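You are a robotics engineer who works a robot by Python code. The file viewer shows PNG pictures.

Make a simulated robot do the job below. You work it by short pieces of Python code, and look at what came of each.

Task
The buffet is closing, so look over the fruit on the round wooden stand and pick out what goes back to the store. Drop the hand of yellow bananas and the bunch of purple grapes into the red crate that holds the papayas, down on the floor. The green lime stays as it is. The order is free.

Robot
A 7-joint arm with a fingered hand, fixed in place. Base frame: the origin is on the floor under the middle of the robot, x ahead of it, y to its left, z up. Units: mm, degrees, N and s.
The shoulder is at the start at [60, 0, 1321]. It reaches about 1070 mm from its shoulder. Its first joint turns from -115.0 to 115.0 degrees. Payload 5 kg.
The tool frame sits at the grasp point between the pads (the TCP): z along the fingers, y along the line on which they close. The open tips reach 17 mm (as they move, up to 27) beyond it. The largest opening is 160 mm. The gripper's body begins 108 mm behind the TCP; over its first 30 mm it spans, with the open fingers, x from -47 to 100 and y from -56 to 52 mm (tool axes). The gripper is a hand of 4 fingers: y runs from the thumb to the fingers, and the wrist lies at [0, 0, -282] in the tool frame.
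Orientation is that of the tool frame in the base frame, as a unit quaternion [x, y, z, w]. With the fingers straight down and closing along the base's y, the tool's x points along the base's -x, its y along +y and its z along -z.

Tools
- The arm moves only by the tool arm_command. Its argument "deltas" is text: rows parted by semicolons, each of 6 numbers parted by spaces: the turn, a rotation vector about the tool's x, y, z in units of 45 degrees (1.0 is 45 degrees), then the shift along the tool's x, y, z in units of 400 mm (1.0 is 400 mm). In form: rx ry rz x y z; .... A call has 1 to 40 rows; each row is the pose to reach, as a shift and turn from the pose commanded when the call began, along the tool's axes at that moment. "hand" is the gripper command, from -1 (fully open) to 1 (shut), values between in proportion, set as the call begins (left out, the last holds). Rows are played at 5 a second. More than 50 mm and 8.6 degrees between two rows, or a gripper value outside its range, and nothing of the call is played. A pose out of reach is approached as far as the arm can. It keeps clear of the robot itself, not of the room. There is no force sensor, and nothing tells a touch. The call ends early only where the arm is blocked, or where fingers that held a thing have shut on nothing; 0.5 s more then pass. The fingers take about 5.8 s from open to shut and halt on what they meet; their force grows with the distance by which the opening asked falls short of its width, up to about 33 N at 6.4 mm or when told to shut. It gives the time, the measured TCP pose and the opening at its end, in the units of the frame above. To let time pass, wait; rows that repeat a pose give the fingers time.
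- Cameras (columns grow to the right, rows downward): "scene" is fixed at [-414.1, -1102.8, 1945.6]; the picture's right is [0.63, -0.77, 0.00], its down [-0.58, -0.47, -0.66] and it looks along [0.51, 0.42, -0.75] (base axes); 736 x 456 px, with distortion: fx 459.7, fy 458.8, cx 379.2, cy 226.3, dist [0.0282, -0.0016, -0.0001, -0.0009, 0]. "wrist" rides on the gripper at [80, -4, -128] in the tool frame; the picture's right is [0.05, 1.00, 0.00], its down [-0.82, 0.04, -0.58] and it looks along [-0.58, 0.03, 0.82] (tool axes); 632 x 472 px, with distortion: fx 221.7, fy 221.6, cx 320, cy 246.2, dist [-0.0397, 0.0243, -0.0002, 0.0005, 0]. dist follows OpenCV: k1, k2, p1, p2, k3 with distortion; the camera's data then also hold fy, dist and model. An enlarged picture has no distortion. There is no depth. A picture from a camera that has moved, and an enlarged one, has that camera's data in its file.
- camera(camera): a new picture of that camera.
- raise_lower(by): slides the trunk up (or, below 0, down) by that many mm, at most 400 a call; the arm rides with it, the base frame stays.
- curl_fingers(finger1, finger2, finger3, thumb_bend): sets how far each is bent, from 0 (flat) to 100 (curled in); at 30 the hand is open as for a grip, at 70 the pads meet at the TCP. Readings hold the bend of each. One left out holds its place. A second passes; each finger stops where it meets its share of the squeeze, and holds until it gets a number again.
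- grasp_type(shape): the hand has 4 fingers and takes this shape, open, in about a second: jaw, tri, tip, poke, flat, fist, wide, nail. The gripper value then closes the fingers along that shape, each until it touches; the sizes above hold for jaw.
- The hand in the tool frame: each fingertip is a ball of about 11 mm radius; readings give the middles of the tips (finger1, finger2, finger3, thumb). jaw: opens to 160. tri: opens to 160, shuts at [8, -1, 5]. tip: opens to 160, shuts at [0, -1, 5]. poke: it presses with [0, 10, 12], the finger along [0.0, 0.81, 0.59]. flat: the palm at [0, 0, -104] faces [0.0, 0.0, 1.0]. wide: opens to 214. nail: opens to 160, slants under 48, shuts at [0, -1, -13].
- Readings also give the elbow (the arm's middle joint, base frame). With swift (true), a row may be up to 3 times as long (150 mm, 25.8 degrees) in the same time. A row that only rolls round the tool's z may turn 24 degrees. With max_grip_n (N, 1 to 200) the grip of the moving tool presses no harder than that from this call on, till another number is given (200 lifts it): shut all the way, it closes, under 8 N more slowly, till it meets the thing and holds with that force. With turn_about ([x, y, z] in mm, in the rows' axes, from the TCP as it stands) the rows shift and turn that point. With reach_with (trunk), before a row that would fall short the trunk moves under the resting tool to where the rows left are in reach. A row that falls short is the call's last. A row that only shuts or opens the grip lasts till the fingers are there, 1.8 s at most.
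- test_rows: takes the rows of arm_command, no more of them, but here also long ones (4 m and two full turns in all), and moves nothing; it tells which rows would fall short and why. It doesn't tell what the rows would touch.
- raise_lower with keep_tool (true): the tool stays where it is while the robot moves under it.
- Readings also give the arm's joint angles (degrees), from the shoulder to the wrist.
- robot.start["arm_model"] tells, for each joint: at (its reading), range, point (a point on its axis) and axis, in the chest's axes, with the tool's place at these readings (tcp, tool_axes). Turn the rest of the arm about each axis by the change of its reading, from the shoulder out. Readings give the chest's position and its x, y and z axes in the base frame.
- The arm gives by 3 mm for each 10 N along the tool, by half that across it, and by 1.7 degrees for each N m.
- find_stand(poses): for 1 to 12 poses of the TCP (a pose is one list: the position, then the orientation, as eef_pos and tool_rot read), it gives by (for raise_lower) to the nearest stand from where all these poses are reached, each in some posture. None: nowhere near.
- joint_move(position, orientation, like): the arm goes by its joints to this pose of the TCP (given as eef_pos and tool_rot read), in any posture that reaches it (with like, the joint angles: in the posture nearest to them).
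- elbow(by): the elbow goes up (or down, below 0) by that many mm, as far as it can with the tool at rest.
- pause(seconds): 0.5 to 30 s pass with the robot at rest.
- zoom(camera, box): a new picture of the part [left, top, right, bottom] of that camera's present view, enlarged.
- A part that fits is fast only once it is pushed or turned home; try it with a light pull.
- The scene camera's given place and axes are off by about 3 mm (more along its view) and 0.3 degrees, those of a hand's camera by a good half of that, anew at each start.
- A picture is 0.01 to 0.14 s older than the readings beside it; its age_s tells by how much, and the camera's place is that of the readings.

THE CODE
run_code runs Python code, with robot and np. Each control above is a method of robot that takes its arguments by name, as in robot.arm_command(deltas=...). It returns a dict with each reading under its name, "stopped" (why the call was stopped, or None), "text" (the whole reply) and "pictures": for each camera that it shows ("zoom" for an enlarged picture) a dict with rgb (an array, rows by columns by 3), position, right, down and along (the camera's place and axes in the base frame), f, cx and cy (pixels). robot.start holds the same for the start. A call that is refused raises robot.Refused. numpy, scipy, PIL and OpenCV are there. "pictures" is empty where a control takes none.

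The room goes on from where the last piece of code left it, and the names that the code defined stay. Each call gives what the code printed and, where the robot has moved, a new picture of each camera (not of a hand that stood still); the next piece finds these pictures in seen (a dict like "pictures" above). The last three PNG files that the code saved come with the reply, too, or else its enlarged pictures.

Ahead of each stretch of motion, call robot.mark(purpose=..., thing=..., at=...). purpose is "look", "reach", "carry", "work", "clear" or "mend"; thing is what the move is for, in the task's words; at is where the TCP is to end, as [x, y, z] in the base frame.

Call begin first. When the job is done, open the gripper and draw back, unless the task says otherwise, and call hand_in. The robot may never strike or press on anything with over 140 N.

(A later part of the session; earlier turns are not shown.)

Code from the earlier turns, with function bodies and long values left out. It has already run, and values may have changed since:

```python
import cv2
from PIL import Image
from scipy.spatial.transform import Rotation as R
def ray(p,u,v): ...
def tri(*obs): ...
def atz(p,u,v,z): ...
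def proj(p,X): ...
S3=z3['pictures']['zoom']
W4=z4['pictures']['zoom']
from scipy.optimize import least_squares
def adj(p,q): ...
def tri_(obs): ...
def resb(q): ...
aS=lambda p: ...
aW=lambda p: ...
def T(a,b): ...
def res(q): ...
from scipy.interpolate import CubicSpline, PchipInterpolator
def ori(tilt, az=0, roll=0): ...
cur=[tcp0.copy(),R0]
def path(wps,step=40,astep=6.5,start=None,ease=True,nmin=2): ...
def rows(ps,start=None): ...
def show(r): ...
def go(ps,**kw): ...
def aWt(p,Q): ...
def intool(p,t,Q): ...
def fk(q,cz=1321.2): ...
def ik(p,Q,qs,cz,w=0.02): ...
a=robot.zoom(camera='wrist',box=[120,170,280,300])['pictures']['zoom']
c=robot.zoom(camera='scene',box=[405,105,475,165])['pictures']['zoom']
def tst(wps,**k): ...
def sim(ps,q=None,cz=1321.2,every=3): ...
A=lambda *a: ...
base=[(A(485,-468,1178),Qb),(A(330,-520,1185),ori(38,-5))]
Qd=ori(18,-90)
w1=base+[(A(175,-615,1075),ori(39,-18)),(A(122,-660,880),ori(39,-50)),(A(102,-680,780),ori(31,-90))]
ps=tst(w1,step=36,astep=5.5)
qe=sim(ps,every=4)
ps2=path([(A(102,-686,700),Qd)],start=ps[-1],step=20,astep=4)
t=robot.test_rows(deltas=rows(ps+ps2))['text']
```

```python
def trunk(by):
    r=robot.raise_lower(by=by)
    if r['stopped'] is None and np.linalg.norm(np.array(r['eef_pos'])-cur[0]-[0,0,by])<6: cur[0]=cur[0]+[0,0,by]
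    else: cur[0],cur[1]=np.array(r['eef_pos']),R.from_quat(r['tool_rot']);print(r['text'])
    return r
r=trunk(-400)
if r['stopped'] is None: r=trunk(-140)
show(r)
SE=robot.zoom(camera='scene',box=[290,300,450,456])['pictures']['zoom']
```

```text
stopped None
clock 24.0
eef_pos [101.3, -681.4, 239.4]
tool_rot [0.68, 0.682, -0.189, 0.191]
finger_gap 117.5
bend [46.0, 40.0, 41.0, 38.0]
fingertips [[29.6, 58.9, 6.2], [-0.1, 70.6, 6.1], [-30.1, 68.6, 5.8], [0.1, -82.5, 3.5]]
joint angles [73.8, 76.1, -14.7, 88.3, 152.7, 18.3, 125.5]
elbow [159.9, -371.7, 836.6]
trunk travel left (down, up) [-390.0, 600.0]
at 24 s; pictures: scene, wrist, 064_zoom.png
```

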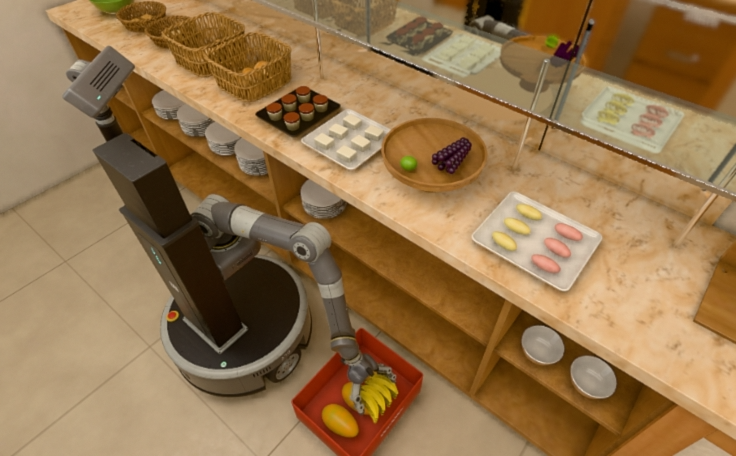

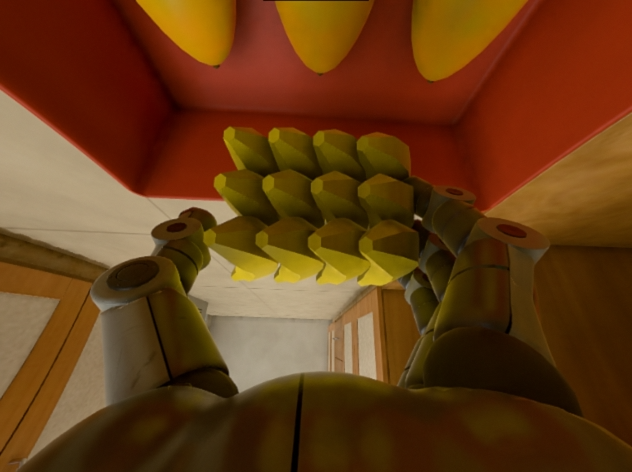

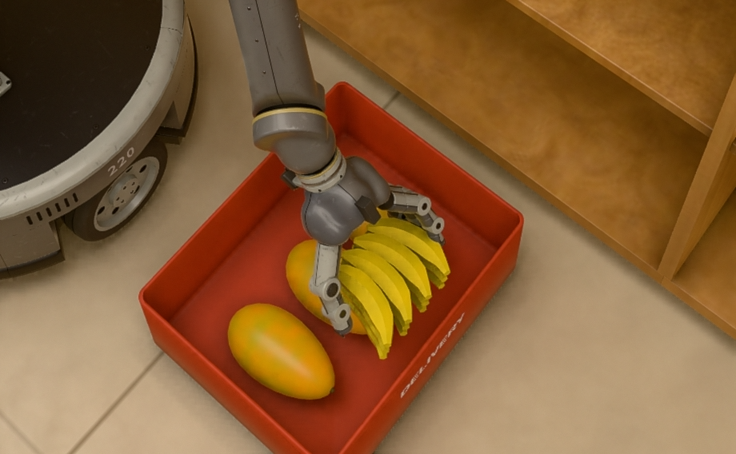

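```python
R2=R.from_quat(r['tool_rot']);we=aWt(seen['wrist'],R2)
Image.fromarray(seen['wrist']['rgb']).crop((100,0,540,240)).resize((1320,720),Image.LANCZOS).save('w.png')
s3,w4=aS(S3),aW(W4)
print('tip1',tri((s3,361,386),(w4,248,139),(we,217,66)))
print('tip2',tri((s3,416,319),(w4,249,232),(we,321,73)))
print('tip3',tri((s3,472,249),(w4,251,325),(we,431,81)))
print('rim +x-y inner',tri((s3,561,203),(w4,187,406),(we,484,210)))
print('rim -x-y inner',tri((w4,169,46),(we,140,193)))
print('floor corners',tri((w4,189,50),(we,177,110)),tri((w4,203,374),(we,455,125)))
for z in (140,150,160):print(z,[atz(we,u,v,z) for u,v in [(160,194),(200,196),(160,198),(60,130),(560,158)]])
for z in (5,10):print(z,[atz(we,u,v,z) for u,v in [(177,110),(320,117),(455,125)]])
```

```text
tip1 (array([  -7.7, -680.6,   48.3]), [1.2, 1.8, 2.0])
tip2 (array([ 100.2, -681.1,   48.8]), [1.7, 1.6, 2.2])
tip3 (array([ 217.7, -680.3,   52.8]), [2.4, 2.1, 1.4])
rim +x-y inner (array([ 300.9, -756.6,  161.2]), [1.6, 0.6, 1.1])
rim -x-y inner (array([-101.2, -755.8,  158.1]), [2.3, 2.3])
floor corners (array([ -96.2, -753.8,   19.5]), [1.4, 1.4]) (array([ 300.5, -755.3,   16.9]), [1.1, 1.1])
140 [array([ -98.9, -783.9,  140. ]), array([ -47.9, -784.8,  140. ]), array([-104.4, -792.9,  140. ]), array([-129.4, -694.6,  140. ]), array([ 336.8, -695.2,  140. ])]
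150 [array([ -87.1, -769.7,  150. ]), array([ -39.1, -770.5,  150. ]), array([ -92.3, -778.2,  150. ]), array([-115.8, -685.7,  150. ]), array([ 322.8, -686.3,  150. ])]
160 [array([ -75.3, -755.5,  160. ]), array([ -30.3, -756.2,  160. ]), array([ -80.2, -763.5,  160. ]), array([-102.2, -676.7,  160. ]), array([ 308.9, -677.3,  160. ])]
5 [array([-105.2, -765.5,    5. ]), array([ 103.5, -764.8,    5. ]), array([ 307.6, -764.4,    5. ])]
10 [array([-101.8, -761.9,   10. ]), array([ 103.5, -761.2,   10. ]), array([ 304.2, -760.7,   10. ])]
at 24 s; pictures: w.png
```

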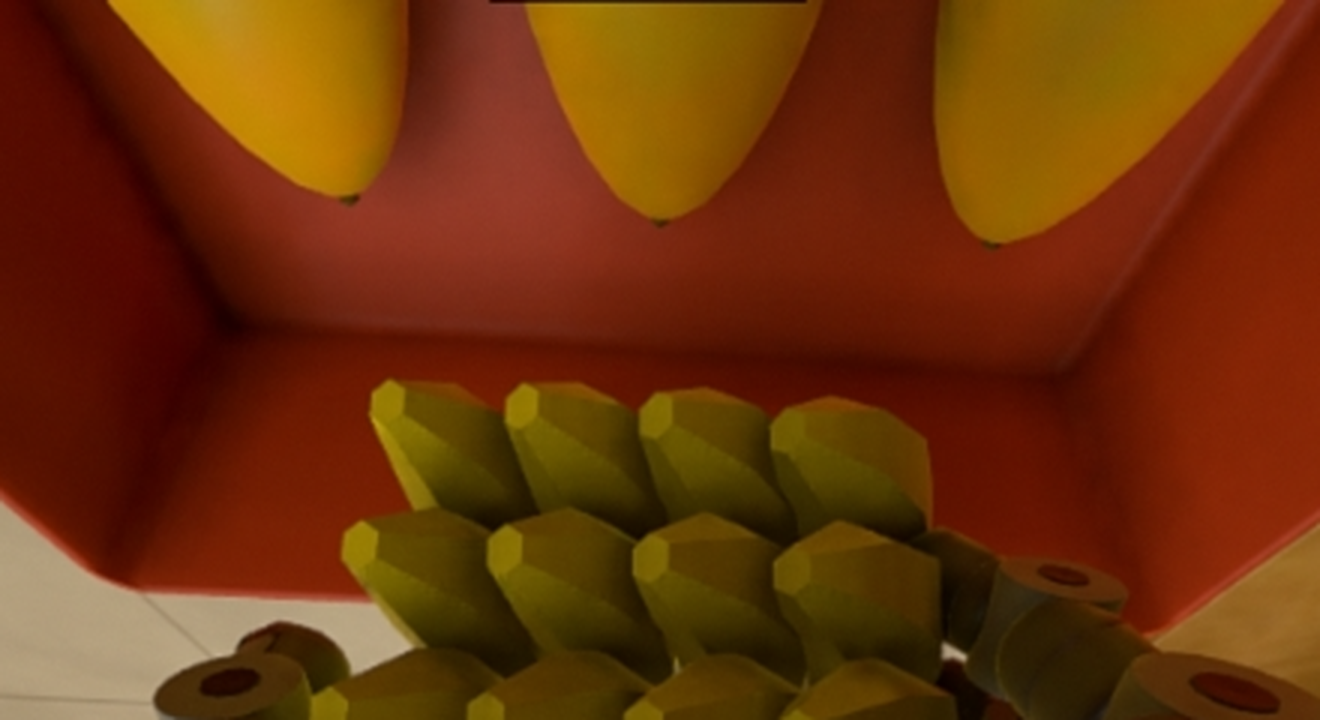

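```python
tg=A(567.9,-468.3,1078.9);Rg=R.from_quat([-0.001,0.945,0.002,0.326])
aa=aWt(a,Rg);cc=aS(c)
print('near tips',tri((aa,349,247),(cc,234,240)),tri((aa,387,44),(cc,229,297)))
t2=np.array(r['eef_pos'])
wt=intool(we,t2,R2);ct=intool(cc,tg,Rg)
X,e=tri((wt,229.5,133.5),(ct,224,352));print('bottom tip',tg+Rg.apply(X),e)
o,d=ray(wt,335,129.5);o=tg+Rg.apply(o);d=Rg.apply(d);print('bottom silhouette',[(o+d*(x-o[0])/d[0]).round() for x in (520,525,530,535)])
st=intool(aS(SE),t2,R2)
X,e=tri((st,387,345),(ct,447,131));print('stem',tg+Rg.apply(X),e)
m=(W4['rgb'][...,1]>85)
prof=[]
for u in range(250,378,6):
    vs=np.where(m[190:284,u])[0]+190
    if len(vs):
        p1,p2=atz(w4,u,vs[0]-.5,58),atz(w4,u,vs[-1]+.5,58);prof.append(((p1[1]+p2[1])/2,(p2[0]-p1[0])/2,(p1[0]+p2[0])/2))
print(np.round(prof))
```

```text
near tips (array([ 516.6, -514.2, 1102.3]), [1.2, 1.2]) (array([ 517.2, -514.4, 1074.3]), [1.4, 1.4])
bottom tip [ 516.88778472 -514.35633129 1044.66042874] [0.2, 0.2]
bottom silhouette [array([ 520., -459., 1035.]), array([ 525., -459., 1030.]), array([ 530., -458., 1025.]), array([ 535., -458., 1020.])]
stem [ 627.78055771 -540.08089994 1101.76550266] [0.4, 0.4]
[[-677.    3.   97.]
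 [-669.   18.   98.]
 [-661.   25.   98.]
 [-653.   29.   98.]
 [-645.   33.   97.]
 [-637.   37.   98.]
 [-629.   40.   99.]
 [-622.   42.   99.]
 [-614.   44.   99.]
 [-606.   45.   99.]
 [-598.   45.   99.]
 [-590.   47.   99.]
 [-582.   46.  101.]
 [-574.   47.   99.]
 [-566.   46.  100.]
 [-558.   44.  100.]
 [-550.   43.   99.]
 [-542.   40.   98.]
 [-534.   35.   98.]
 [-526.   29.   97.]
 [-518.   21.   96.]]
at 24 s; pictures: none, as the robot has not moved
```

```python
Db=A(103,-685,131)
robot.mark(purpose='carry',thing='hand of yellow bananas',at=Db.tolist())
ps=path([(A(103,-682,175),ori(21,-90)),(Db,Qd)],step=20,astep=3.5)
t=robot.test_rows(deltas=rows(ps))['text'];print(t)
if t.startswith('every row'):
    r=go(ps)
SE=robot.zoom(camera='scene',box=[310,335,430,450])['pictures']['zoom']
```

```text
every row is in reach
fingertips at the last pose, as now bent (base frame): [[163.0, -659.0, 116.0], [175.0, -688.0, 125.0], [173.0, -716.0, 134.0], [21.0, -687.0, 128.0]]
stopped None
clock 25.9
eef_pos [101.8, -683.1, 135.0]
tool_rot [0.693, 0.704, -0.109, 0.111]
finger_gap 117.4
bend [46.0, 40.0, 41.0, 38.0]
fingertips [[30.8, 59.6, 7.4], [-0.1, 70.6, 6.1], [-30.1, 68.6, 5.8], [0.1, -82.5, 3.5]]
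joint angles [91.5, 91.3, 9.0, 62.6, 139.1, -12.9, 131.6]
elbow [54.7, -385.6, 735.2]
trunk travel left (down, up) [-390.0, 600.0]
at 26 s; pictures: scene, wrist, 068_zoom.png
```

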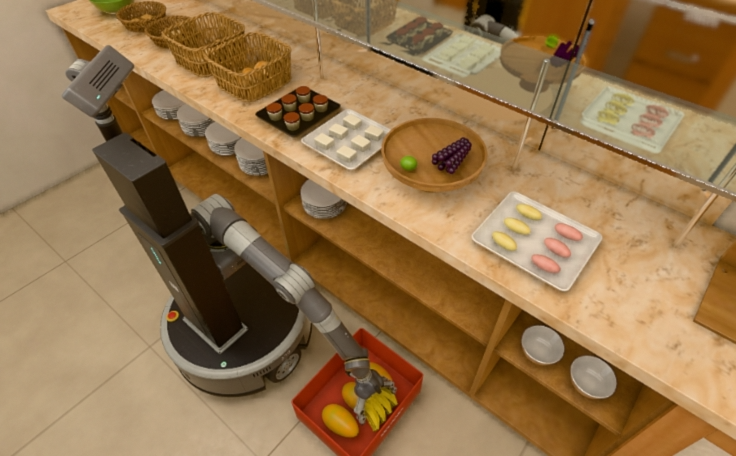

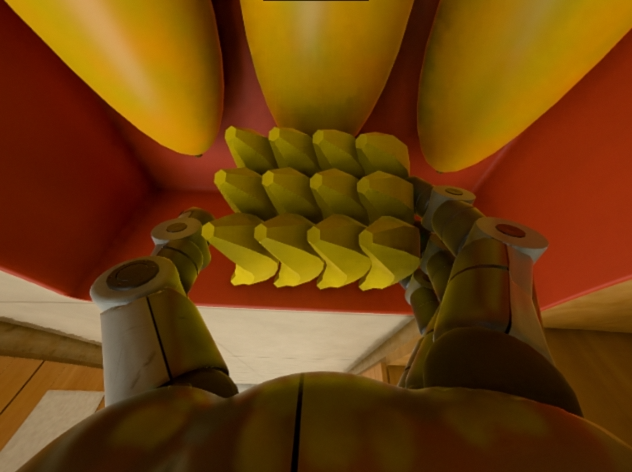

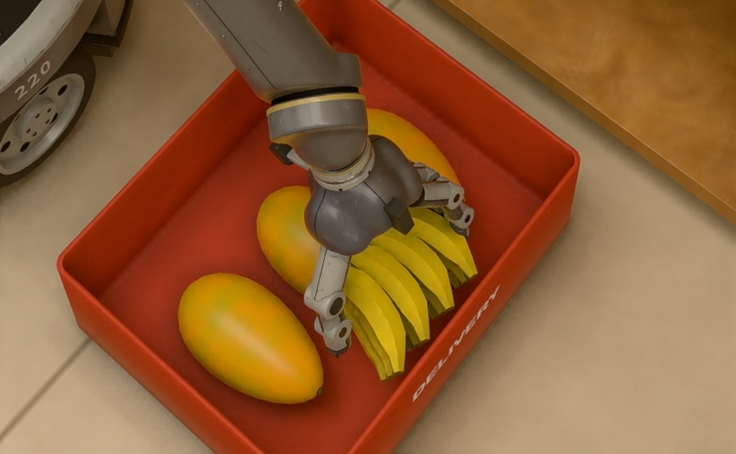

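```python
robot.mark(purpose='clear',thing='hand of yellow bananas',at=[102,-665,250])
r=go([(cur[0],cur[1])],hand=-1)
SE=robot.zoom(camera='scene',box=[310,335,430,450])['pictures']['zoom']
```

```text
stopped None
clock 27.3
eef_pos [103.5, -685.6, 129.8]
tool_rot [0.699, 0.698, -0.11, 0.11]
finger_gap 158.9
bend [30.0, 30.0, 30.0, 30.0]
fingertips [[30.1, 90.7, 5.9], [0.3, 90.4, 5.7], [-30.0, 89.4, 6.4], [0.5, -93.2, 4.1]]
joint angles [91.3, 92.1, 9.0, 61.2, 139.8, -13.6, 132.2]
elbow [58.5, -386.7, 725.9]
trunk travel left (down, up) [-390.0, 600.0]
at 27 s; pictures: scene, wrist, 071_zoom.png
```

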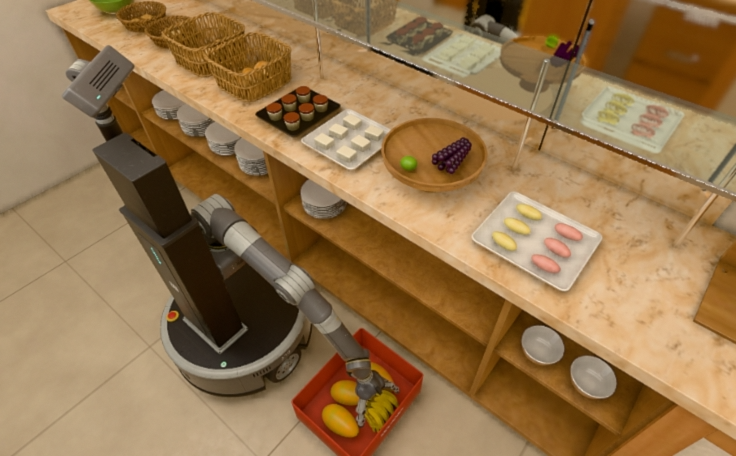

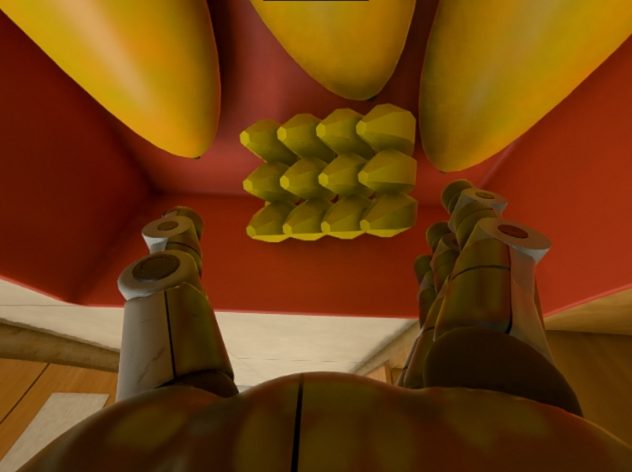

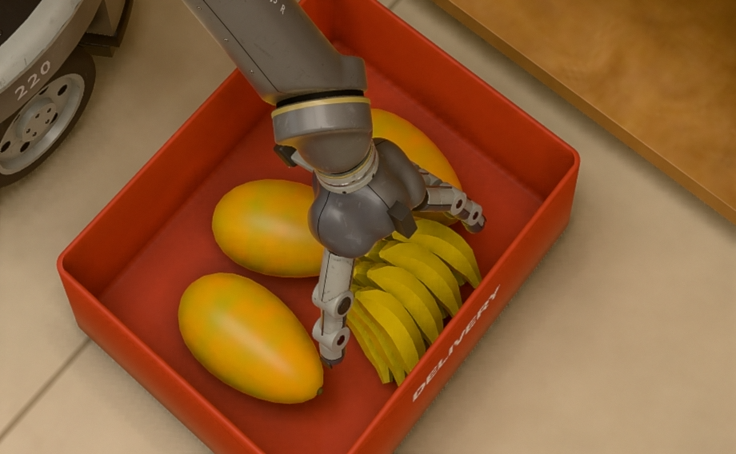

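```python
R3=R.from_quat(r['tool_rot']);wf=aWt(seen['wrist'],R3);se=aS(SE)
for z in (45,50,55):print('tip',z,atz(wf,372,98,z),atz(wf,198,157,z))
print('blunt',atz(se,213,218,58),'centre',atz(se,285,229,58), 'pap1',atz(se,251,338,58),atz(se,186,290,58))
SF=robot.zoom(camera='scene',box=[322,362,402,432])['pictures']['zoom']
WF=robot.zoom(camera='wrist',box=[220,0,460,180])['pictures']['zoom']
```

```text
tip 45 [ 140.  -631.2   45. ] [  -8.  -686.5   45. ]
tip 50 [ 138.9 -629.5   50. ] [  -5.  -683.3   50. ]
tip 55 [ 137.9 -627.8   55. ] [  -2.  -680.1   55. ]
blunt [  48.1 -483.8   58. ] centre [  87.2 -549.6   58. ] pap1 [ -16.6 -596.7   58. ] [ -23.5 -513.6   58. ]
at 27 s; pictures: 073_zoom.png, 074_zoom.png
```

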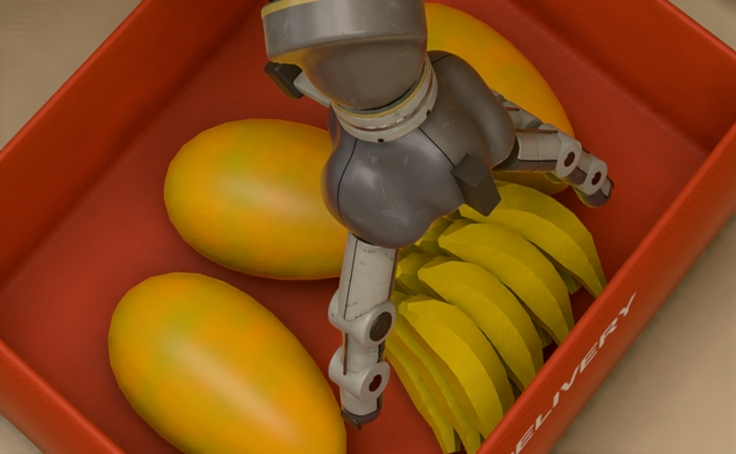

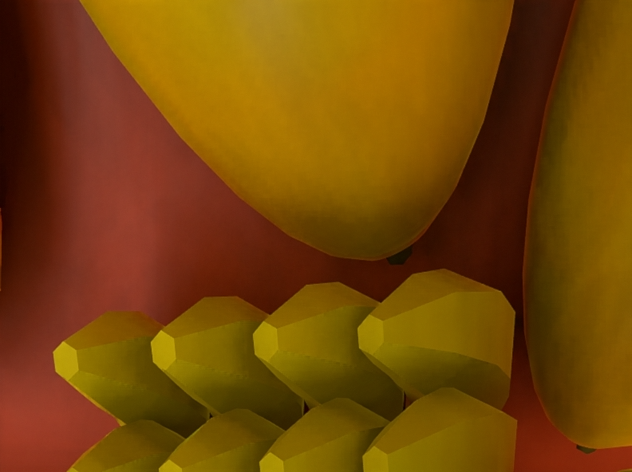

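```python
WG=robot.zoom(camera='wrist',box=[225,90,435,250])['pictures']['zoom']
# near tips in the grasp frame from the picture above the crate
for u,v in [(229.5,133.5),(274,135),(319,138),(362,145),(221,183),(268,184),(317,187),(364,191)]:
    o,d=ray(wt,u,v);o=tg+Rg.apply(o);d=Rg.apply(d);print((o+d*(517-o[0])/d[0]).round(1))
```

```text
[ 517.  -514.5 1044.2]
[ 517.  -491.5 1043.9]
[ 517.  -468.  1044.4]
[ 517.  -445.4 1047.5]
[ 517.  -514.2 1073.7]
[ 517.  -491.7 1073.2]
[ 517.  -468.1 1073.7]
[ 517.  -445.3 1074.7]
at 27 s; pictures: 075_zoom.png
```

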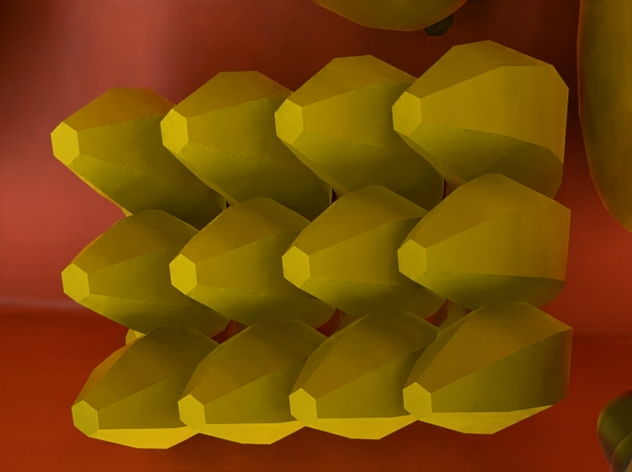

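```python
wg=aWt(WG,R3)
obj=np.array([[517,y,z] for z in (1044.3,1073.5,1102.7) for y in (-514.4,-491.4,-468.2,-445.2)])-[572,-470,1073.5]
img=np.array([(65,144),(175,131),(289,121),(407,114),(76,283),(184,274),(297,267),(412,260),(86,418),(192,412),(303,407),(417,401)],float)
def rp(x):return (proj(wg,R.from_rotvec(x[:3]).apply(obj)+x[3:])-img).ravel()
x0=np.r_[(R.from_euler('z',-90,degrees=True)*R.from_euler('y',30,degrees=True)).as_rotvec(),110,-690,80]
s=least_squares(rp,x0,x_scale=[.01]*3+[1]*3);RB=R.from_rotvec(s.x[:3]);tB=s.x[3:]
print(tB,RB.as_euler('ZYX',degrees=True),np.abs(s.fun).max())
B=lambda P:(RB.apply(np.array(P,float)-[572,-470,1073.5])+tB).round()
print('tips',B(obj+[572,-470,1073.5]))
print('shoulders',B([[527,-510,1029],[527,-438,1029],[530,-422,1044],[570,-403,1044]]))
print('stems',B([[628,y,z] for z in (1044,1102) for y in (-540,-424)]))
print(proj(se,B([[628,y,z] for z in (1044,1102) for y in (-540,-424)])))
# papaya outline fit
pr=np.array(prof);ax_=np.r_[-84,pr[1:,0]+595,84];rad=np.r_[0,pr[1:,1],0]
ss=np.linspace(-84,84,60);rr=np.sqrt(np.clip(PchipInterpolator(ax_,rad**2)(ss),0,None));th=np.linspace(0,2*np.pi,48,endpoint=False)
PM=np.array([[r_*np.cos(t_),s_,r_*np.sin(t_)] for s_,r_ in zip(ss,rr) for t_ in th])
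def papR(x):return R.from_euler('ZX',x[3:5],degrees=True)
def fitpap(views,x0,tipobs=()):
    def f(x):
        P=papR(x).apply(PM)+x[:3];out=[(x[2]-58)/2,(x[4]-5)/3]
        for p,pts in views:
            h=cv2.convexHull(proj(p,P).astype(np.float32));sc=np.linalg.norm(x[:3]-p['position'])/p['f']
            out+=[cv2.pointPolygonTest(h,(float(u),float(v)),True)*sc for u,v in pts]
        for p,u,v in tipobs:
            o,d=ray(p,u,v);out+=list(np.cross(papR(x).apply([0,-85,0])+x[:3]-o,d))
        return np.array(out)
    def J(x):return np.array([(f(x+h)-f(x-h))/0.4 for h in np.eye(5)*0.2]).T
    s=least_squares(f,np.array(x0,float),jac=J);return s.x.round(1),np.sqrt(np.mean(s.fun**2)).round(1)
print('now',fitpap([(aS(SF),[(164,190),(170,160),(200,132),(250,119),(300,122),(175,225),(205,256),(250,275),(300,280),(335,277)]),(aWt(WF,R3),[(82,2),(130,75),(180,137),(260,213),(330,254),(430,220),(470,150),(500,70)])],[94,-555,58,30,5],[(aWt(WF,R3),400,258)]))
print('before',fitpap([(s3,[(311,256),(318,234),(345,224),(380,237),(406,268),(419,302),(400,326),(365,320),(328,293)]),(w4,[(262,210),(290,200),(326,196),(360,207),(376,238),(360,266),(326,276),(290,269),(262,253)]),(we,[(277,3),(290,42),(305,64),(340,63),(360,35),(373,3)])],[99,-595,58,0,5],[(we,321,73)]))
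```

```text
[ 108.83395031 -693.97941766   84.18122536] [-83.29374739  38.38383426  -1.12249201] 4.037477479312145
tips [[  57. -639.   96.]
 [  80. -636.   96.]
 [ 103. -633.   95.]
 [ 126. -630.   95.]
 [  60. -657.  119.]
 [  83. -654.  119.]
 [ 106. -651.  118.]
 [ 128. -648.  118.]
 [  62. -675.  142.]
 [  85. -672.  142.]
 [ 108. -669.  141.]
 [ 131. -666.  141.]]
shoulders [[  61. -637.   78.]
 [ 132. -627.   77.]
 [ 150. -637.   86.]
 [ 172. -666.   61.]]
stems [[  42. -728.   27.]
 [ 157. -714.   26.]
 [  47. -764.   73.]
 [ 162. -749.   71.]]
[[389.48633545 387.84360763]
 [449.8844075  289.31678853]
 [421.23802907 393.03996869]
 [481.22156684 291.55216894]]
now (array([  93.9, -553.1,   52.2,   30.7,   -2.3]), np.float64(1.4))
before (array([  99.7, -595.6,   52.1,    0.9,    2.3]), np.float64(2.0))
at 27 s; pictures: none, as the robot has not moved
```

```python
from scipy.ndimage import map_coordinates, gaussian_filter
sg=np.arange(-76,80,1.);tgd=np.arange(-100,101,1.)
rg=np.sqrt(np.clip(PchipInterpolator(ax_,rad**2)(sg),0,None))
def unwrap(p,x):
    S_,T_=np.meshgrid(sg,np.radians(tgd));Rr=np.tile(rg,(len(tgd),1));dr=np.tile(np.gradient(rg),(len(tgd),1))
    P=np.stack([Rr*np.sin(T_),S_,Rr*np.cos(T_)],-1).reshape(-1,3);N=np.stack([np.sin(T_),-dr,np.cos(T_)],-1).reshape(-1,3)
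    P=papR(x).apply(P)+x[:3];N=papR(x).apply(N);N/=np.linalg.norm(N,axis=1)[:,None]
    V=p['position']-P;V/=np.linalg.norm(V,axis=1)[:,None]
    uv=proj(p,P);im=np.stack([map_coordinates(p['rgb'][...,k].astype(float),[uv[:,1],uv[:,0]],order=1) for k in range(3)],-1)
    ok=((N*V).sum(1)>0.35)&(im[:,0]-im[:,2]>55)
    h=(im[:,1]-im[:,2])/(im[:,0]-im[:,2]+1e-3)
    return h.reshape(S_.shape),ok.reshape(S_.shape)
xb=A(99.7,-595.6,52.1,0.9,2.3);xn=A(93.9,-553.1,52.2,30.7,-2.3)
U=[unwrap(s3,xb),unwrap(w4,xb),unwrap(aS(SF),xn),unwrap(aWt(WF,R3),xn)]
def vis(U):
    return np.hstack([cv2.applyColorMap((np.clip((h-0.55)/0.35,0,1)*255).astype(np.uint8),cv2.COLORMAP_VIRIDIS)[...,::-1]*ok[...,None] for h,ok in U]).astype(np.uint8)
Image.fromarray(vis(U)).resize((156*4*2,201*2),Image.LANCZOS).save('uw.png')
def hp(h,ok):
    g=lambda s:gaussian_filter(h*ok,s)/(gaussian_filter(ok*1.,s)+1e-6);return g(1.2)-g(8)
def rollfit(Ua,Ub):
    a_,b_=hp(*Ua),hp(*Ub);out=[]
    for dt in range(-80,81):
        for ds in range(-6,7):
            bb=np.roll(b_,(-dt,-ds),(0,1));mk=np.roll(Ub[1],(-dt,-ds),(0,1))&Ua[1]
            if mk.sum()>2000:out.append((round(np.corrcoef(a_[mk],bb[mk])[0,1],2),dt,ds))
    return sorted(out)[::-1][:4]
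print(rollfit(U[0],U[2]),rollfit(U[1],U[2]),rollfit(U[0],U[1]))
```

```text
[(np.float64(0.51), 1, -2), (np.float64(0.51), 0, -1), (np.float64(0.51), 0, -2), (np.float64(0.51), 0, -3)] [(np.float64(0.54), -3, -4), (np.float64(0.54), -4, -4), (np.float64(0.54), -4, -5), (np.float64(0.54), -5, -5)] [(np.float64(0.84), 3, 3), (np.float64(0.83), 4, 3), (np.float64(0.83), 4, 2), (np.float64(0.83), 3, 2)]
at 27 s; pictures: uw.png
```

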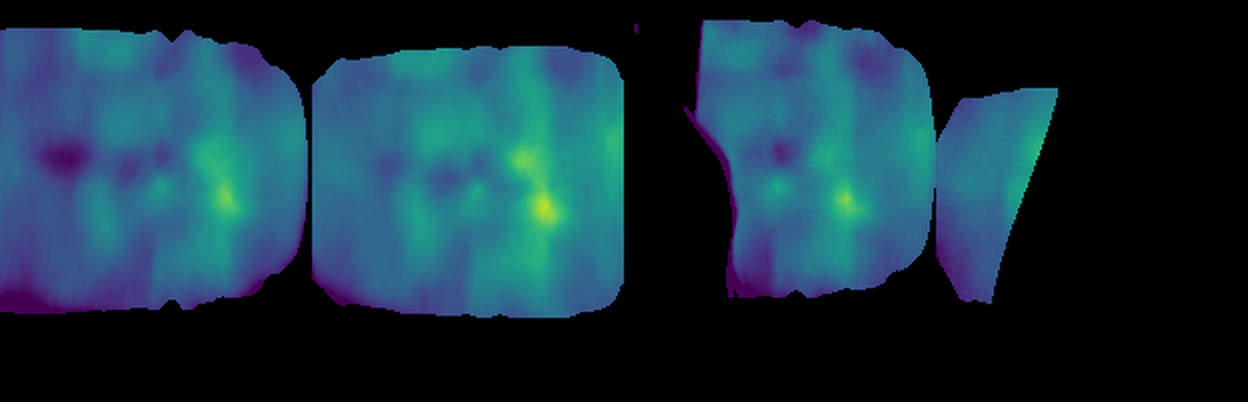

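```python
qn=np.array(r['joint angles']);cz=r['chest position'][2]
Qp=ori(0,-59.5);Gp=A(93.9,-553.1,0)+R.from_euler('z',30.7,degrees=True).apply([0,16,0])+[0,0,78];print(Gp)
psA=tst([(A(102,-668,192),ori(16,-90)),(A(92,-590,195),ori(6,-75)),(Gp+[0,0,75],Qp)],step=28,astep=4.5)
qe=sim(psA,qn,cz,every=1)
psB=path([(Gp,Qp),(A(99,-559,80),ori(0,-85))],start=psA[-1],step=20,astep=4.5);sim(psB,qe,cz,every=2)
print(robot.test_rows(deltas=rows(psA+psB))['text'])
```

```text
[  85.73131331 -539.34236365   78.        ]
12 every row is in reach
   1 [ 103. -684.  144.] [ 92.  90.   9.  64. 140. -14. 132.] 0.0 [  56. -386.  742.]
   2 [ 103. -679.  170.] [ 92.  86.   9.  68. 140. -14. 133.] 0.0 [  55. -388.  771.]
   3 [ 102. -670.  191.] [ 92.  82.   9.  73. 140. -14. 133.] 0.0 [  53. -387.  796.]
   4 [ 101. -657.  193.] [ 94.  81.  11.  74. 140. -16. 130.] 0.0 [  40. -387.  801.]
   5 [  98. -638.  194.] [ 96.  80.  14.  77. 139. -18. 126.] 0.0 [  26. -385.  807.]
   6 [  95. -616.  195.] [ 98.  80.  15.  80. 138. -20. 123.] 0.0 [  15. -384.  813.]
   7 [  93. -595.  195.] [100.  79.  17.  82. 138. -22. 120.] 0.0 [   4. -382.  816.]
   8 [  91. -580.  193.] [101.  79.  18.  83. 137. -24. 117.] 0.0 [  -3. -381.  817.]
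   9 [  89. -565.  184.] [102.  80.  18.  84. 135. -25. 114.] 0.0 [  -6. -381.  811.]
   10 [  87. -552.  171.] [102.  82.  19.  83. 134. -26. 111.] 0.0 [  -9. -381.  800.]
   11 [  86. -543.  159.] [102.  83.  19.  82. 133. -27. 109.] 0.0 [ -10. -381.  789.]
   12 [  86. -539.  153.] [102.  84.  19.  82. 133. -28. 108.] 0.0 [ -10. -381.  784.]
   1 [  86. -539.  144.] [102.  85.  19.  80. 133. -28. 108.] 0.0 [  -9. -382.  775.]
   3 [  86. -539.  101.] [102.  92.  19.  74. 133. -28. 106.] 0.0 [  -5. -379.  732.]
   5 [  86. -539.   78.] [101.  95.  20.  70. 133. -28. 105.] 0.0 [  -3. -376.  708.]
   7 [  88. -542.   78.] [100.  95.  19.  69. 136. -28. 112.] 0.0 [   4. -377.  709.]
   9 [  92. -549.   79.] [ 99.  95.  18.  67. 139. -28. 118.] 0.0 [  11. -378.  707.]
   11 [  98. -557.   80.] [ 98.  96.  18.  65. 143. -29. 123.] 0.0 [  19. -378.  705.]
   12 [  99. -559.   80.] [ 98.  96.  18.  65. 143. -30. 124.] 0.0 [  20. -378.  704.]
every row is in reach
fingertips at the last pose, as now bent (base frame): [[188.0, -522.0, 74.0], [190.0, -552.0, 74.0], [192.0, -582.0, 74.0], [7.0, -568.0, 76.0]]
at 27 s; pictures: scene, wrist
```

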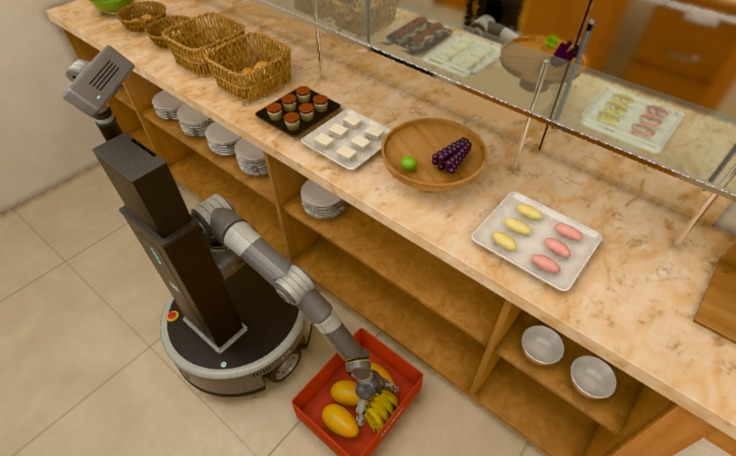

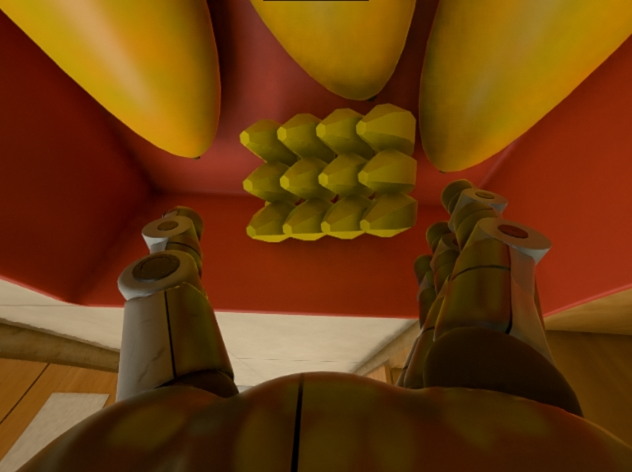

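```python
robot.mark(purpose='mend',thing='middle papaya that the bananas pushed askew',at=Gp.tolist())
r=go(psA,hand=-0.17)
SG=robot.zoom(camera='scene',box=[310,335,430,450])['pictures']['zoom']
```

```text
stopped None
clock 30.2
eef_pos [86.4, -540.6, 151.8]
tool_rot [0.497, 0.868, 0.0, 0.002]
finger_gap 93.5
bend [47.0, 47.0, 47.0, 48.0]
fingertips [[30.3, 57.1, 6.7], [0.5, 57.3, 7.0], [-29.4, 57.0, 7.0], [0.0, -58.5, 4.6]]
joint angles [102.2, 84.2, 19.3, 81.5, 132.9, -27.4, 107.9]
elbow [-6.5, -383.8, 788.4]
trunk travel left (down, up) [-390.0, 600.0]
at 30 s; pictures: scene, wrist, 080_zoom.png
```

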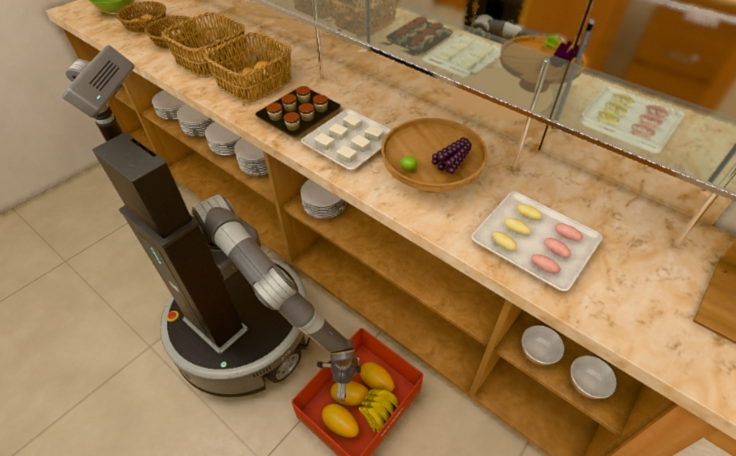

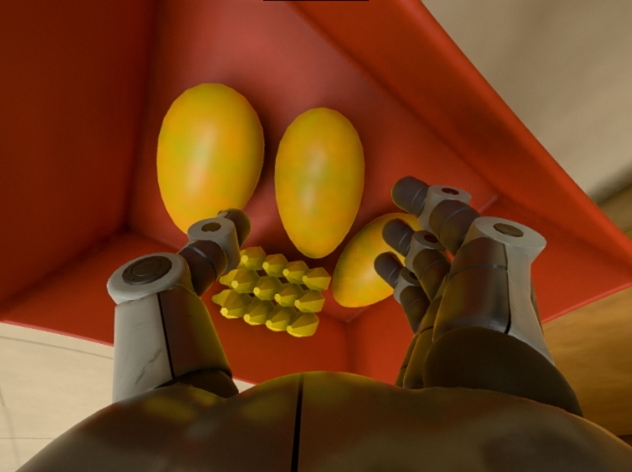

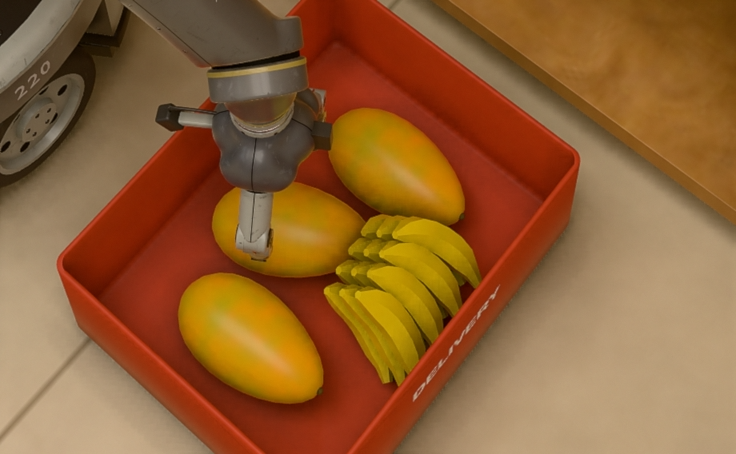

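```python
R4=R.from_quat(r['tool_rot']);wh=aWt(seen['wrist'],R4)
WH=robot.zoom(camera='wrist',box=[200,215,380,345])['pictures']['zoom']
def outline(p,c,angs,rmax=130):
    im=p['rgb'].astype(float);g=gaussian_filter((im[...,1]-im[...,2])/(im[...,0]+1),0.6);out=[]
    for a_ in np.radians(angs):
        s_=np.arange(15,rmax,0.25);u=c[0]+s_*np.cos(a_);v=c[1]+s_*np.sin(a_);val=map_coordinates(g,[v,u],order=1)
        k=np.where((val[1:]<0.36)&(val[:-1]>=0.36))[0]
        if len(k):out.append((u[k[0]],v[k[0]]))
    return out
o2=outline(wh,(320,180),[0,20,40,120,140,160,180,200,220,240,255,270,285,300,320,340])
o1=outline(wh,(210,160),[0,20,40,130,150,170,190,210,230,250,270,290,310,330])
print(np.round(o2));print(np.round(o1))
V2=[(aS(SF),[(164,190),(170,160),(200,132),(250,119),(300,122),(175,225),(205,256),(250,275),(300,280),(335,277)]),(aWt(WF,R3),[(82,2),(130,75),(180,137),(260,213),(330,254),(430,220),(470,150),(500,70)]),(wh,o2)]
x2,e=fitpap(V2,xn,[(aWt(WF,R3),400,258)]);print(x2,e)
x1,e=fitpap([(wh,o1),(aS(SG),outline(SG,(251,338),range(0,360,30))),(wf,[(20,20),(100,97),(160,146),(220,110),(215,40)])],[-17,-596,52,5,0],[(wf,198,157)]);print(x1,e)
```

```text
[[364. 180.]
 [362. 195.]
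 [358. 212.]
 [287. 237.]
 [279. 215.]
 [275. 196.]
 [273. 180.]
 [274. 163.]
 [277. 144.]
 [288. 125.]
 [302. 113.]
 [320. 107.]
 [338. 112.]
 [352. 124.]
 [362. 145.]
 [364. 164.]]
[[263. 160.]
 [259. 178.]
 [252. 195.]
 [167. 212.]
 [158. 190.]
 [156. 170.]
 [156. 150.]
 [159. 130.]
 [167. 109.]
 [185.  90.]
 [210.  83.]
 [235.  90.]
 [253. 109.]
 [262. 130.]]
[  94.5 -552.3   51.4   29.5   -4.3] 1.3
[ -14.2 -595.2   45.4    5.1   -0.8] 2.3
at 30 s; pictures: 082_zoom.png
```

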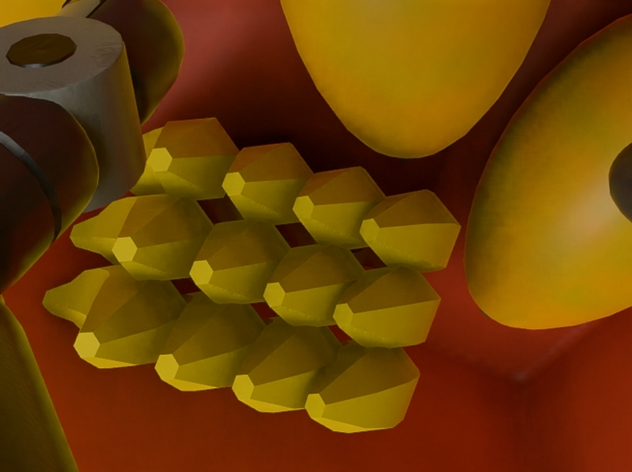

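```python
whz=aWt(WH,R4)
img2=np.array([(160,160),(233,184),(302,208),(370,232),(124,249),(201,272),(274,295),(344,316),(87,344),(166,366),(243,386),(316,405)],float)
def rp2(x):
    P=R.from_rotvec(x[:3]).apply(obj)+x[3:6]
    return np.r_[(proj(wg,P)-img).ravel(),(proj(whz,P+x[6:9])-img2).ravel(),x[6:9]*2]
s=least_squares(rp2,np.r_[RB.as_rotvec(),tB,0,0,0],x_scale=[.01]*3+[1]*6);RB=R.from_rotvec(s.x[:3]);tB=s.x[3:6]
print(s.x[3:],RB.as_euler('ZYX',degrees=True),np.abs(s.fun).max())
print('shoulders',B([[527,-510,1029],[527,-438,1029],[530,-422,1044],[570,-403,1044]]))
print('stems',B([[628,y,z] for z in (1044,1102) for y in (-540,-424)]))
sg_=aS(SG)
print('stem tri',tri((sg_,388,380),(whz,120,180)),tri((sg_,400,383),(whz,76,236)))
print('tip tri',tri((sg_,328,290),(whz,160,160),(wg,65,144)),tri((sg_,359,296),(whz,87,344),(wg,86,418)))
P1=papR(x1).apply(PM)+[x1[0],x1[1],51];P2=papR(x2).apply(PM)+x2[:3];P3=R.from_euler('z',2.5,degrees=True).apply(PM)+[214,-596,52]
def clr(P,c):return round(np.linalg.norm(P-c,axis=1).min()-11,1)
for s_ in (16,24,30):
  for z in (70,76,82):
    G=np.r_[x2[:2],z]+R.from_euler('z',30,degrees=True).apply([0,s_,0]);tp=G+Qp.apply(r['fingertips'])
    print(s_,z,G.round(),'to 2',[clr(P2,c_) for c_ in tp],'thumb-1',clr(P1,tp[3]),'f3-3',clr(P3,tp[2]))
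```

```text
[ 1.09373792e+02 -6.93750515e+02  8.39818898e+01  1.31673220e+00
 -2.61420859e-02 -6.99580938e-01] [-82.4784428   38.67792102  -0.38840013] 4.866409596201834
shoulders [[  61. -637.   78.]
 [ 133. -627.   77.]
 [ 150. -637.   87.]
 [ 173. -665.   62.]]
stems [[  43. -728.   26.]
 [ 158. -713.   26.]
 [  48. -764.   72.]
 [ 163. -749.   71.]]
stem tri (array([  50.3, -722.2,   25.7]), [3.0, 3.0]) (array([  47.3, -737.8,   50.4]), [0.6, 0.6])
tip tri (array([  57.7, -636.3,  100.4]), [0.5, 0.7, 1.0]) (array([  62.5, -673.5,  141.3]), [0.8, 0.6, 0.8])
16 70 [  86. -538.   70.] to 2 [np.float64(4.8), np.float64(1.5), np.float64(2.9), np.float64(3.8)] thumb-1 -3.2 f3-3 13.3
16 76 [  86. -538.   76.] to 2 [np.float64(6.5), np.float64(3.3), np.float64(4.1), np.float64(5.8)] thumb-1 -1.3 f3-3 14.3
16 82 [  86. -538.   82.] to 2 [np.float64(8.8), np.float64(5.1), np.float64(6.1), np.float64(7.8)] thumb-1 1.4 f3-3 16.1
24 70 [  82. -532.   70.] to 2 [np.float64(6.8), np.float64(1.0), np.float64(2.5), np.float64(3.0)] thumb-1 -5.6 f3-3 19.6
24 76 [  82. -532.   76.] to 2 [np.float64(8.6), np.float64(3.0), np.float64(3.6), np.float64(4.9)] thumb-1 -3.8 f3-3 20.6
24 82 [  82. -532.   82.] to 2 [np.float64(11.0), np.float64(4.9), np.float64(5.6), np.float64(7.3)] thumb-1 -1.1 f3-3 22.3
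30 70 [  80. -526.   70.] to 2 [np.float64(8.8), np.float64(1.6), np.float64(1.6), np.float64(3.5)] thumb-1 -6.4 f3-3 24.7
30 76 [  80. -526.   76.] to 2 [np.float64(10.5), np.float64(3.6), np.float64(2.9), np.float64(5.4)] thumb-1 -4.9 f3-3 25.7
30 82 [  80. -526.   82.] to 2 [np.float64(12.9), np.float64(5.5), np.float64(4.8), np.float64(7.9)] thumb-1 -2.5 f3-3 27.3
at 30 s; pictures: none, as the robot has not moved
```

```python
Qp=ori(0,-60);Gp=A(90,-543,78)
robot.mark(purpose='mend',thing='middle papaya that the bananas pushed askew',at=Gp.tolist())
r=go(path([(Gp,Qp)],step=18))
if r['stopped'] is None and abs(r['eef_pos'][2]-78)<4:
    r=go([(cur[0],cur[1])],hand=1,max_grip_n=14)
SG=robot.zoom(camera='scene',box=[310,335,430,450])['pictures']['zoom']
```

```text
stopped None
clock 31.8
eef_pos [91.0, -545.3, 76.5]
tool_rot [0.501, 0.865, 0.001, 0.0]
finger_gap 93.5
bend [47.0, 47.0, 47.0, 48.0]
fingertips [[30.3, 57.1, 6.7], [0.5, 57.3, 7.0], [-29.4, 57.0, 7.0], [0.0, -58.5, 4.6]]
joint angles [101.1, 96.0, 20.3, 68.0, 134.1, -29.4, 105.0]
elbow [0.6, -373.4, 703.6]
trunk travel left (down, up) [-390.0, 600.0]
stopped None
clock 33.5
eef_pos [90.8, -545.3, 76.4]
tool_rot [0.501, 0.865, 0.002, 0.001]
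finger_gap 73.6
bend [53.0, 52.0, 53.0, 51.0]
fingertips [[30.5, 42.9, 5.9], [0.0, 46.9, 6.2], [-30.5, 43.9, 6.5], [0.7, -52.0, 4.9]]
joint angles [101.2, 96.0, 20.3, 68.1, 134.0, -29.2, 104.9]
elbow [1.1, -376.9, 704.3]
trunk travel left (down, up) [-390.0, 600.0]
at 34 s; pictures: scene, wrist, 085_zoom.png
```

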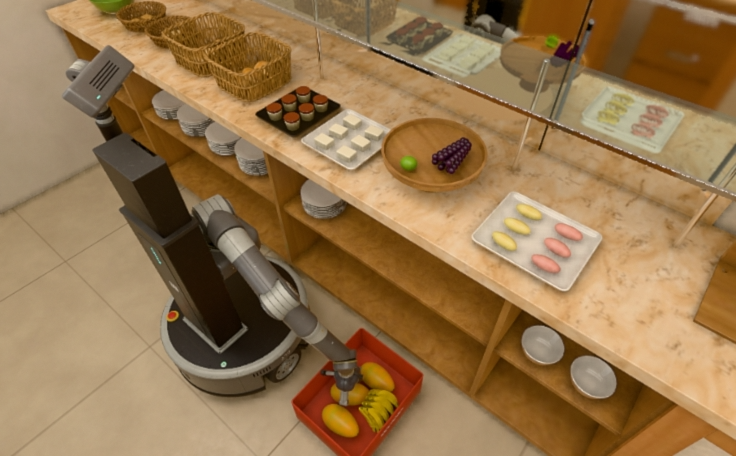

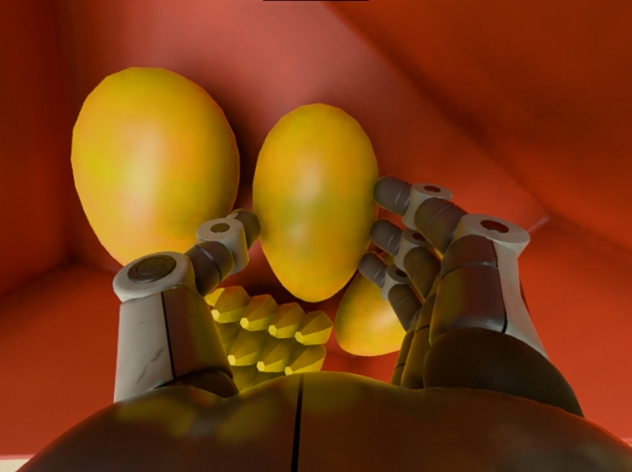

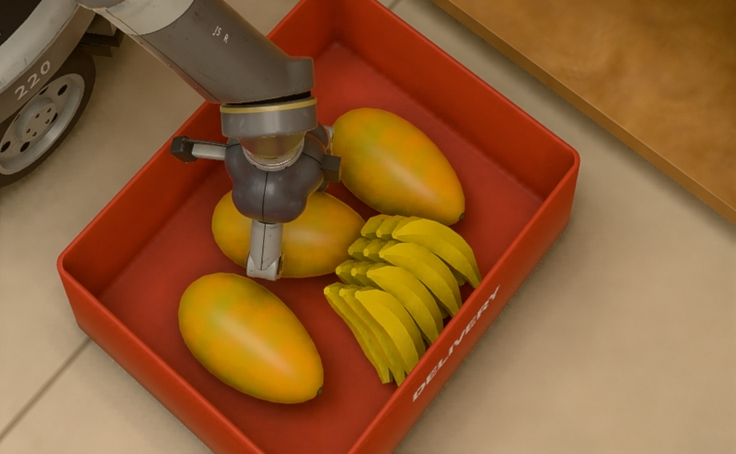

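```python
Qp2=ori(0,-85);Ep=A(101,-558,78.5)
robot.mark(purpose='mend',thing='middle papaya that the bananas pushed askew',at=Ep.tolist())
r=go(path([(A(98,-541,78.5),ori(0,-82)),(Ep,Qp2)],step=4,astep=4))
SG=robot.zoom(camera='scene',box=[310,335,430,450])['pictures']['zoom']
```

```text
stopped None
clock 36.2
eef_pos [101.4, -558.3, 78.3]
tool_rot [0.675, 0.738, 0.005, -0.002]
finger_gap 72.4
bend [53.0, 52.0, 54.0, 51.0]
fingertips [[30.5, 42.9, 5.9], [0.0, 46.9, 6.2], [-30.2, 42.2, 5.5], [0.7, -52.0, 4.9]]
joint angles [97.6, 96.2, 17.7, 64.5, 144.3, -30.1, 123.5]
elbow [20.7, -378.9, 703.5]
trunk travel left (down, up) [-390.0, 600.0]
at 36 s; pictures: scene, wrist, 088_zoom.png
```

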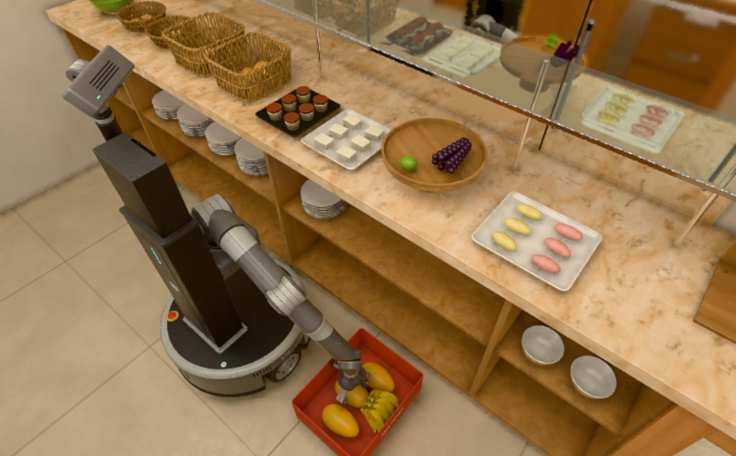

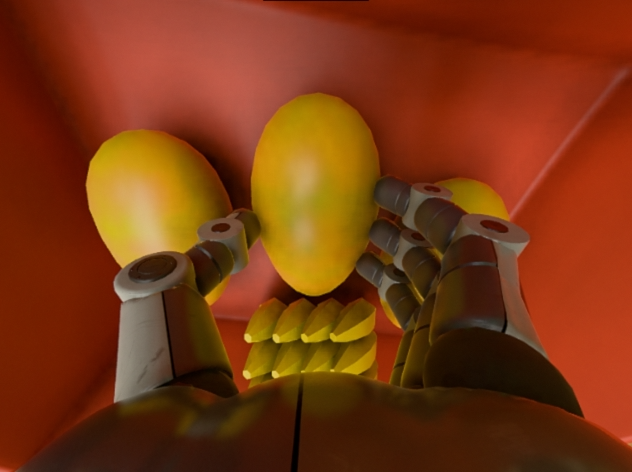

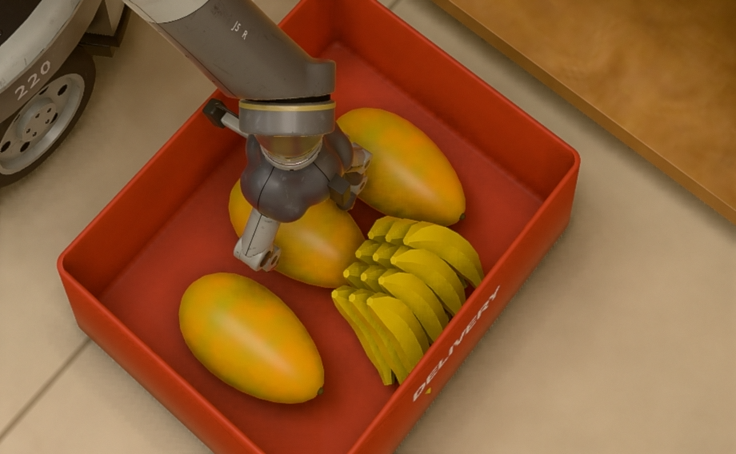

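```python
R5=R.from_quat(r['tool_rot']);wi=aWt(seen['wrist'],R5)
oo=outline(wi,(315,195),[70,80,100,115,130,180,200,220,240,255,270,285,300,320])
x2b,e=fitpap([(wi,oo),(aS(SG),[(229,203),(233,188),(232,222),(240,237),(285,276),(310,285),(330,287),(350,215),(361,232)])],[100,-563,52,5,0]);print(x2b,e,np.linalg.norm(x2b[:2]-xb[:2]))
Image.fromarray(np.hstack([SE['rgb'],SG['rgb']])).save('cmp.png')
```

```text
[ 101.9 -559.9   48.6    2.6   -2.2] 9.1 35.767722879713816
at 36 s; pictures: cmp.png
```

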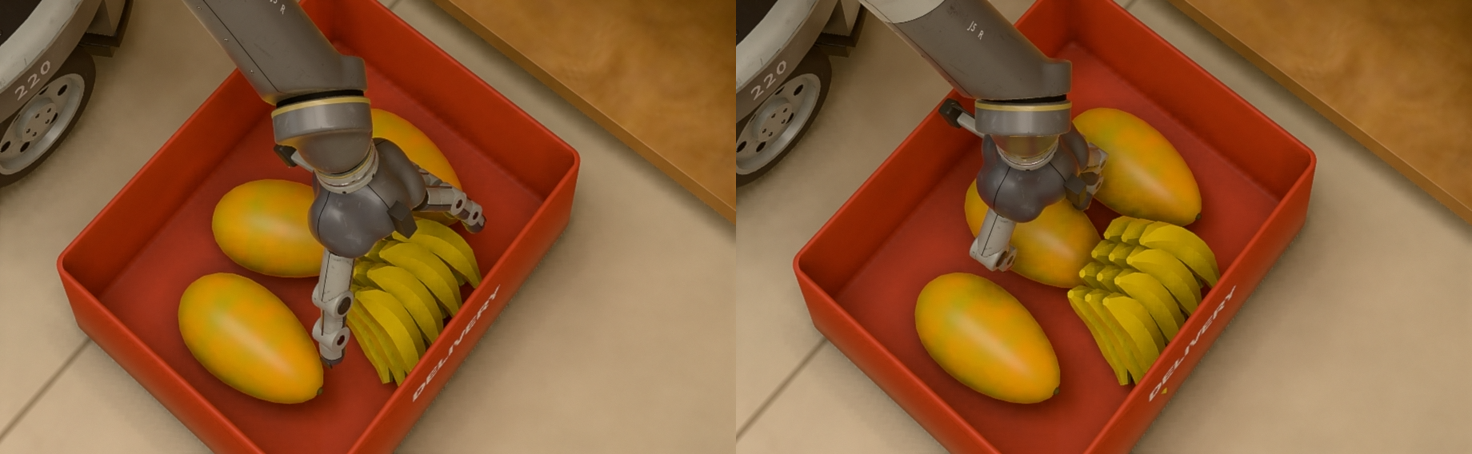

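```python
print(np.round(oo))
WI=robot.zoom(camera='wrist',box=[230,265,400,385])['pictures']['zoom']
oo=[(251,190),(254,155),(266,122),(290,99),(318,92),(345,101),(370,130),(379,160),(268,260),(290,286),(314,296),(338,287),(356,267)]
x2b,e=fitpap([(wi,oo),(aS(SG),[(229,203),(233,188),(232,222),(240,237),(285,276),(310,285),(330,287),(350,215),(361,232)])],[100,-563,52,5,0]);print(x2b,e,np.linalg.norm(x2b[:2]-xb[:2]))
```

```text
[[346. 279.]
 [332. 291.]
 [298. 292.]
 [279. 273.]
 [267. 253.]
 [250. 195.]
 [251. 172.]
 [257. 146.]
 [271. 118.]
 [310. 176.]
 [315.  92.]
 [341.  98.]
 [361. 116.]
 [375. 145.]]
[  99.6 -560.3   50.9    5.4    3.5] 1.1 35.30014164277539
at 36 s; pictures: 090_zoom.png
```

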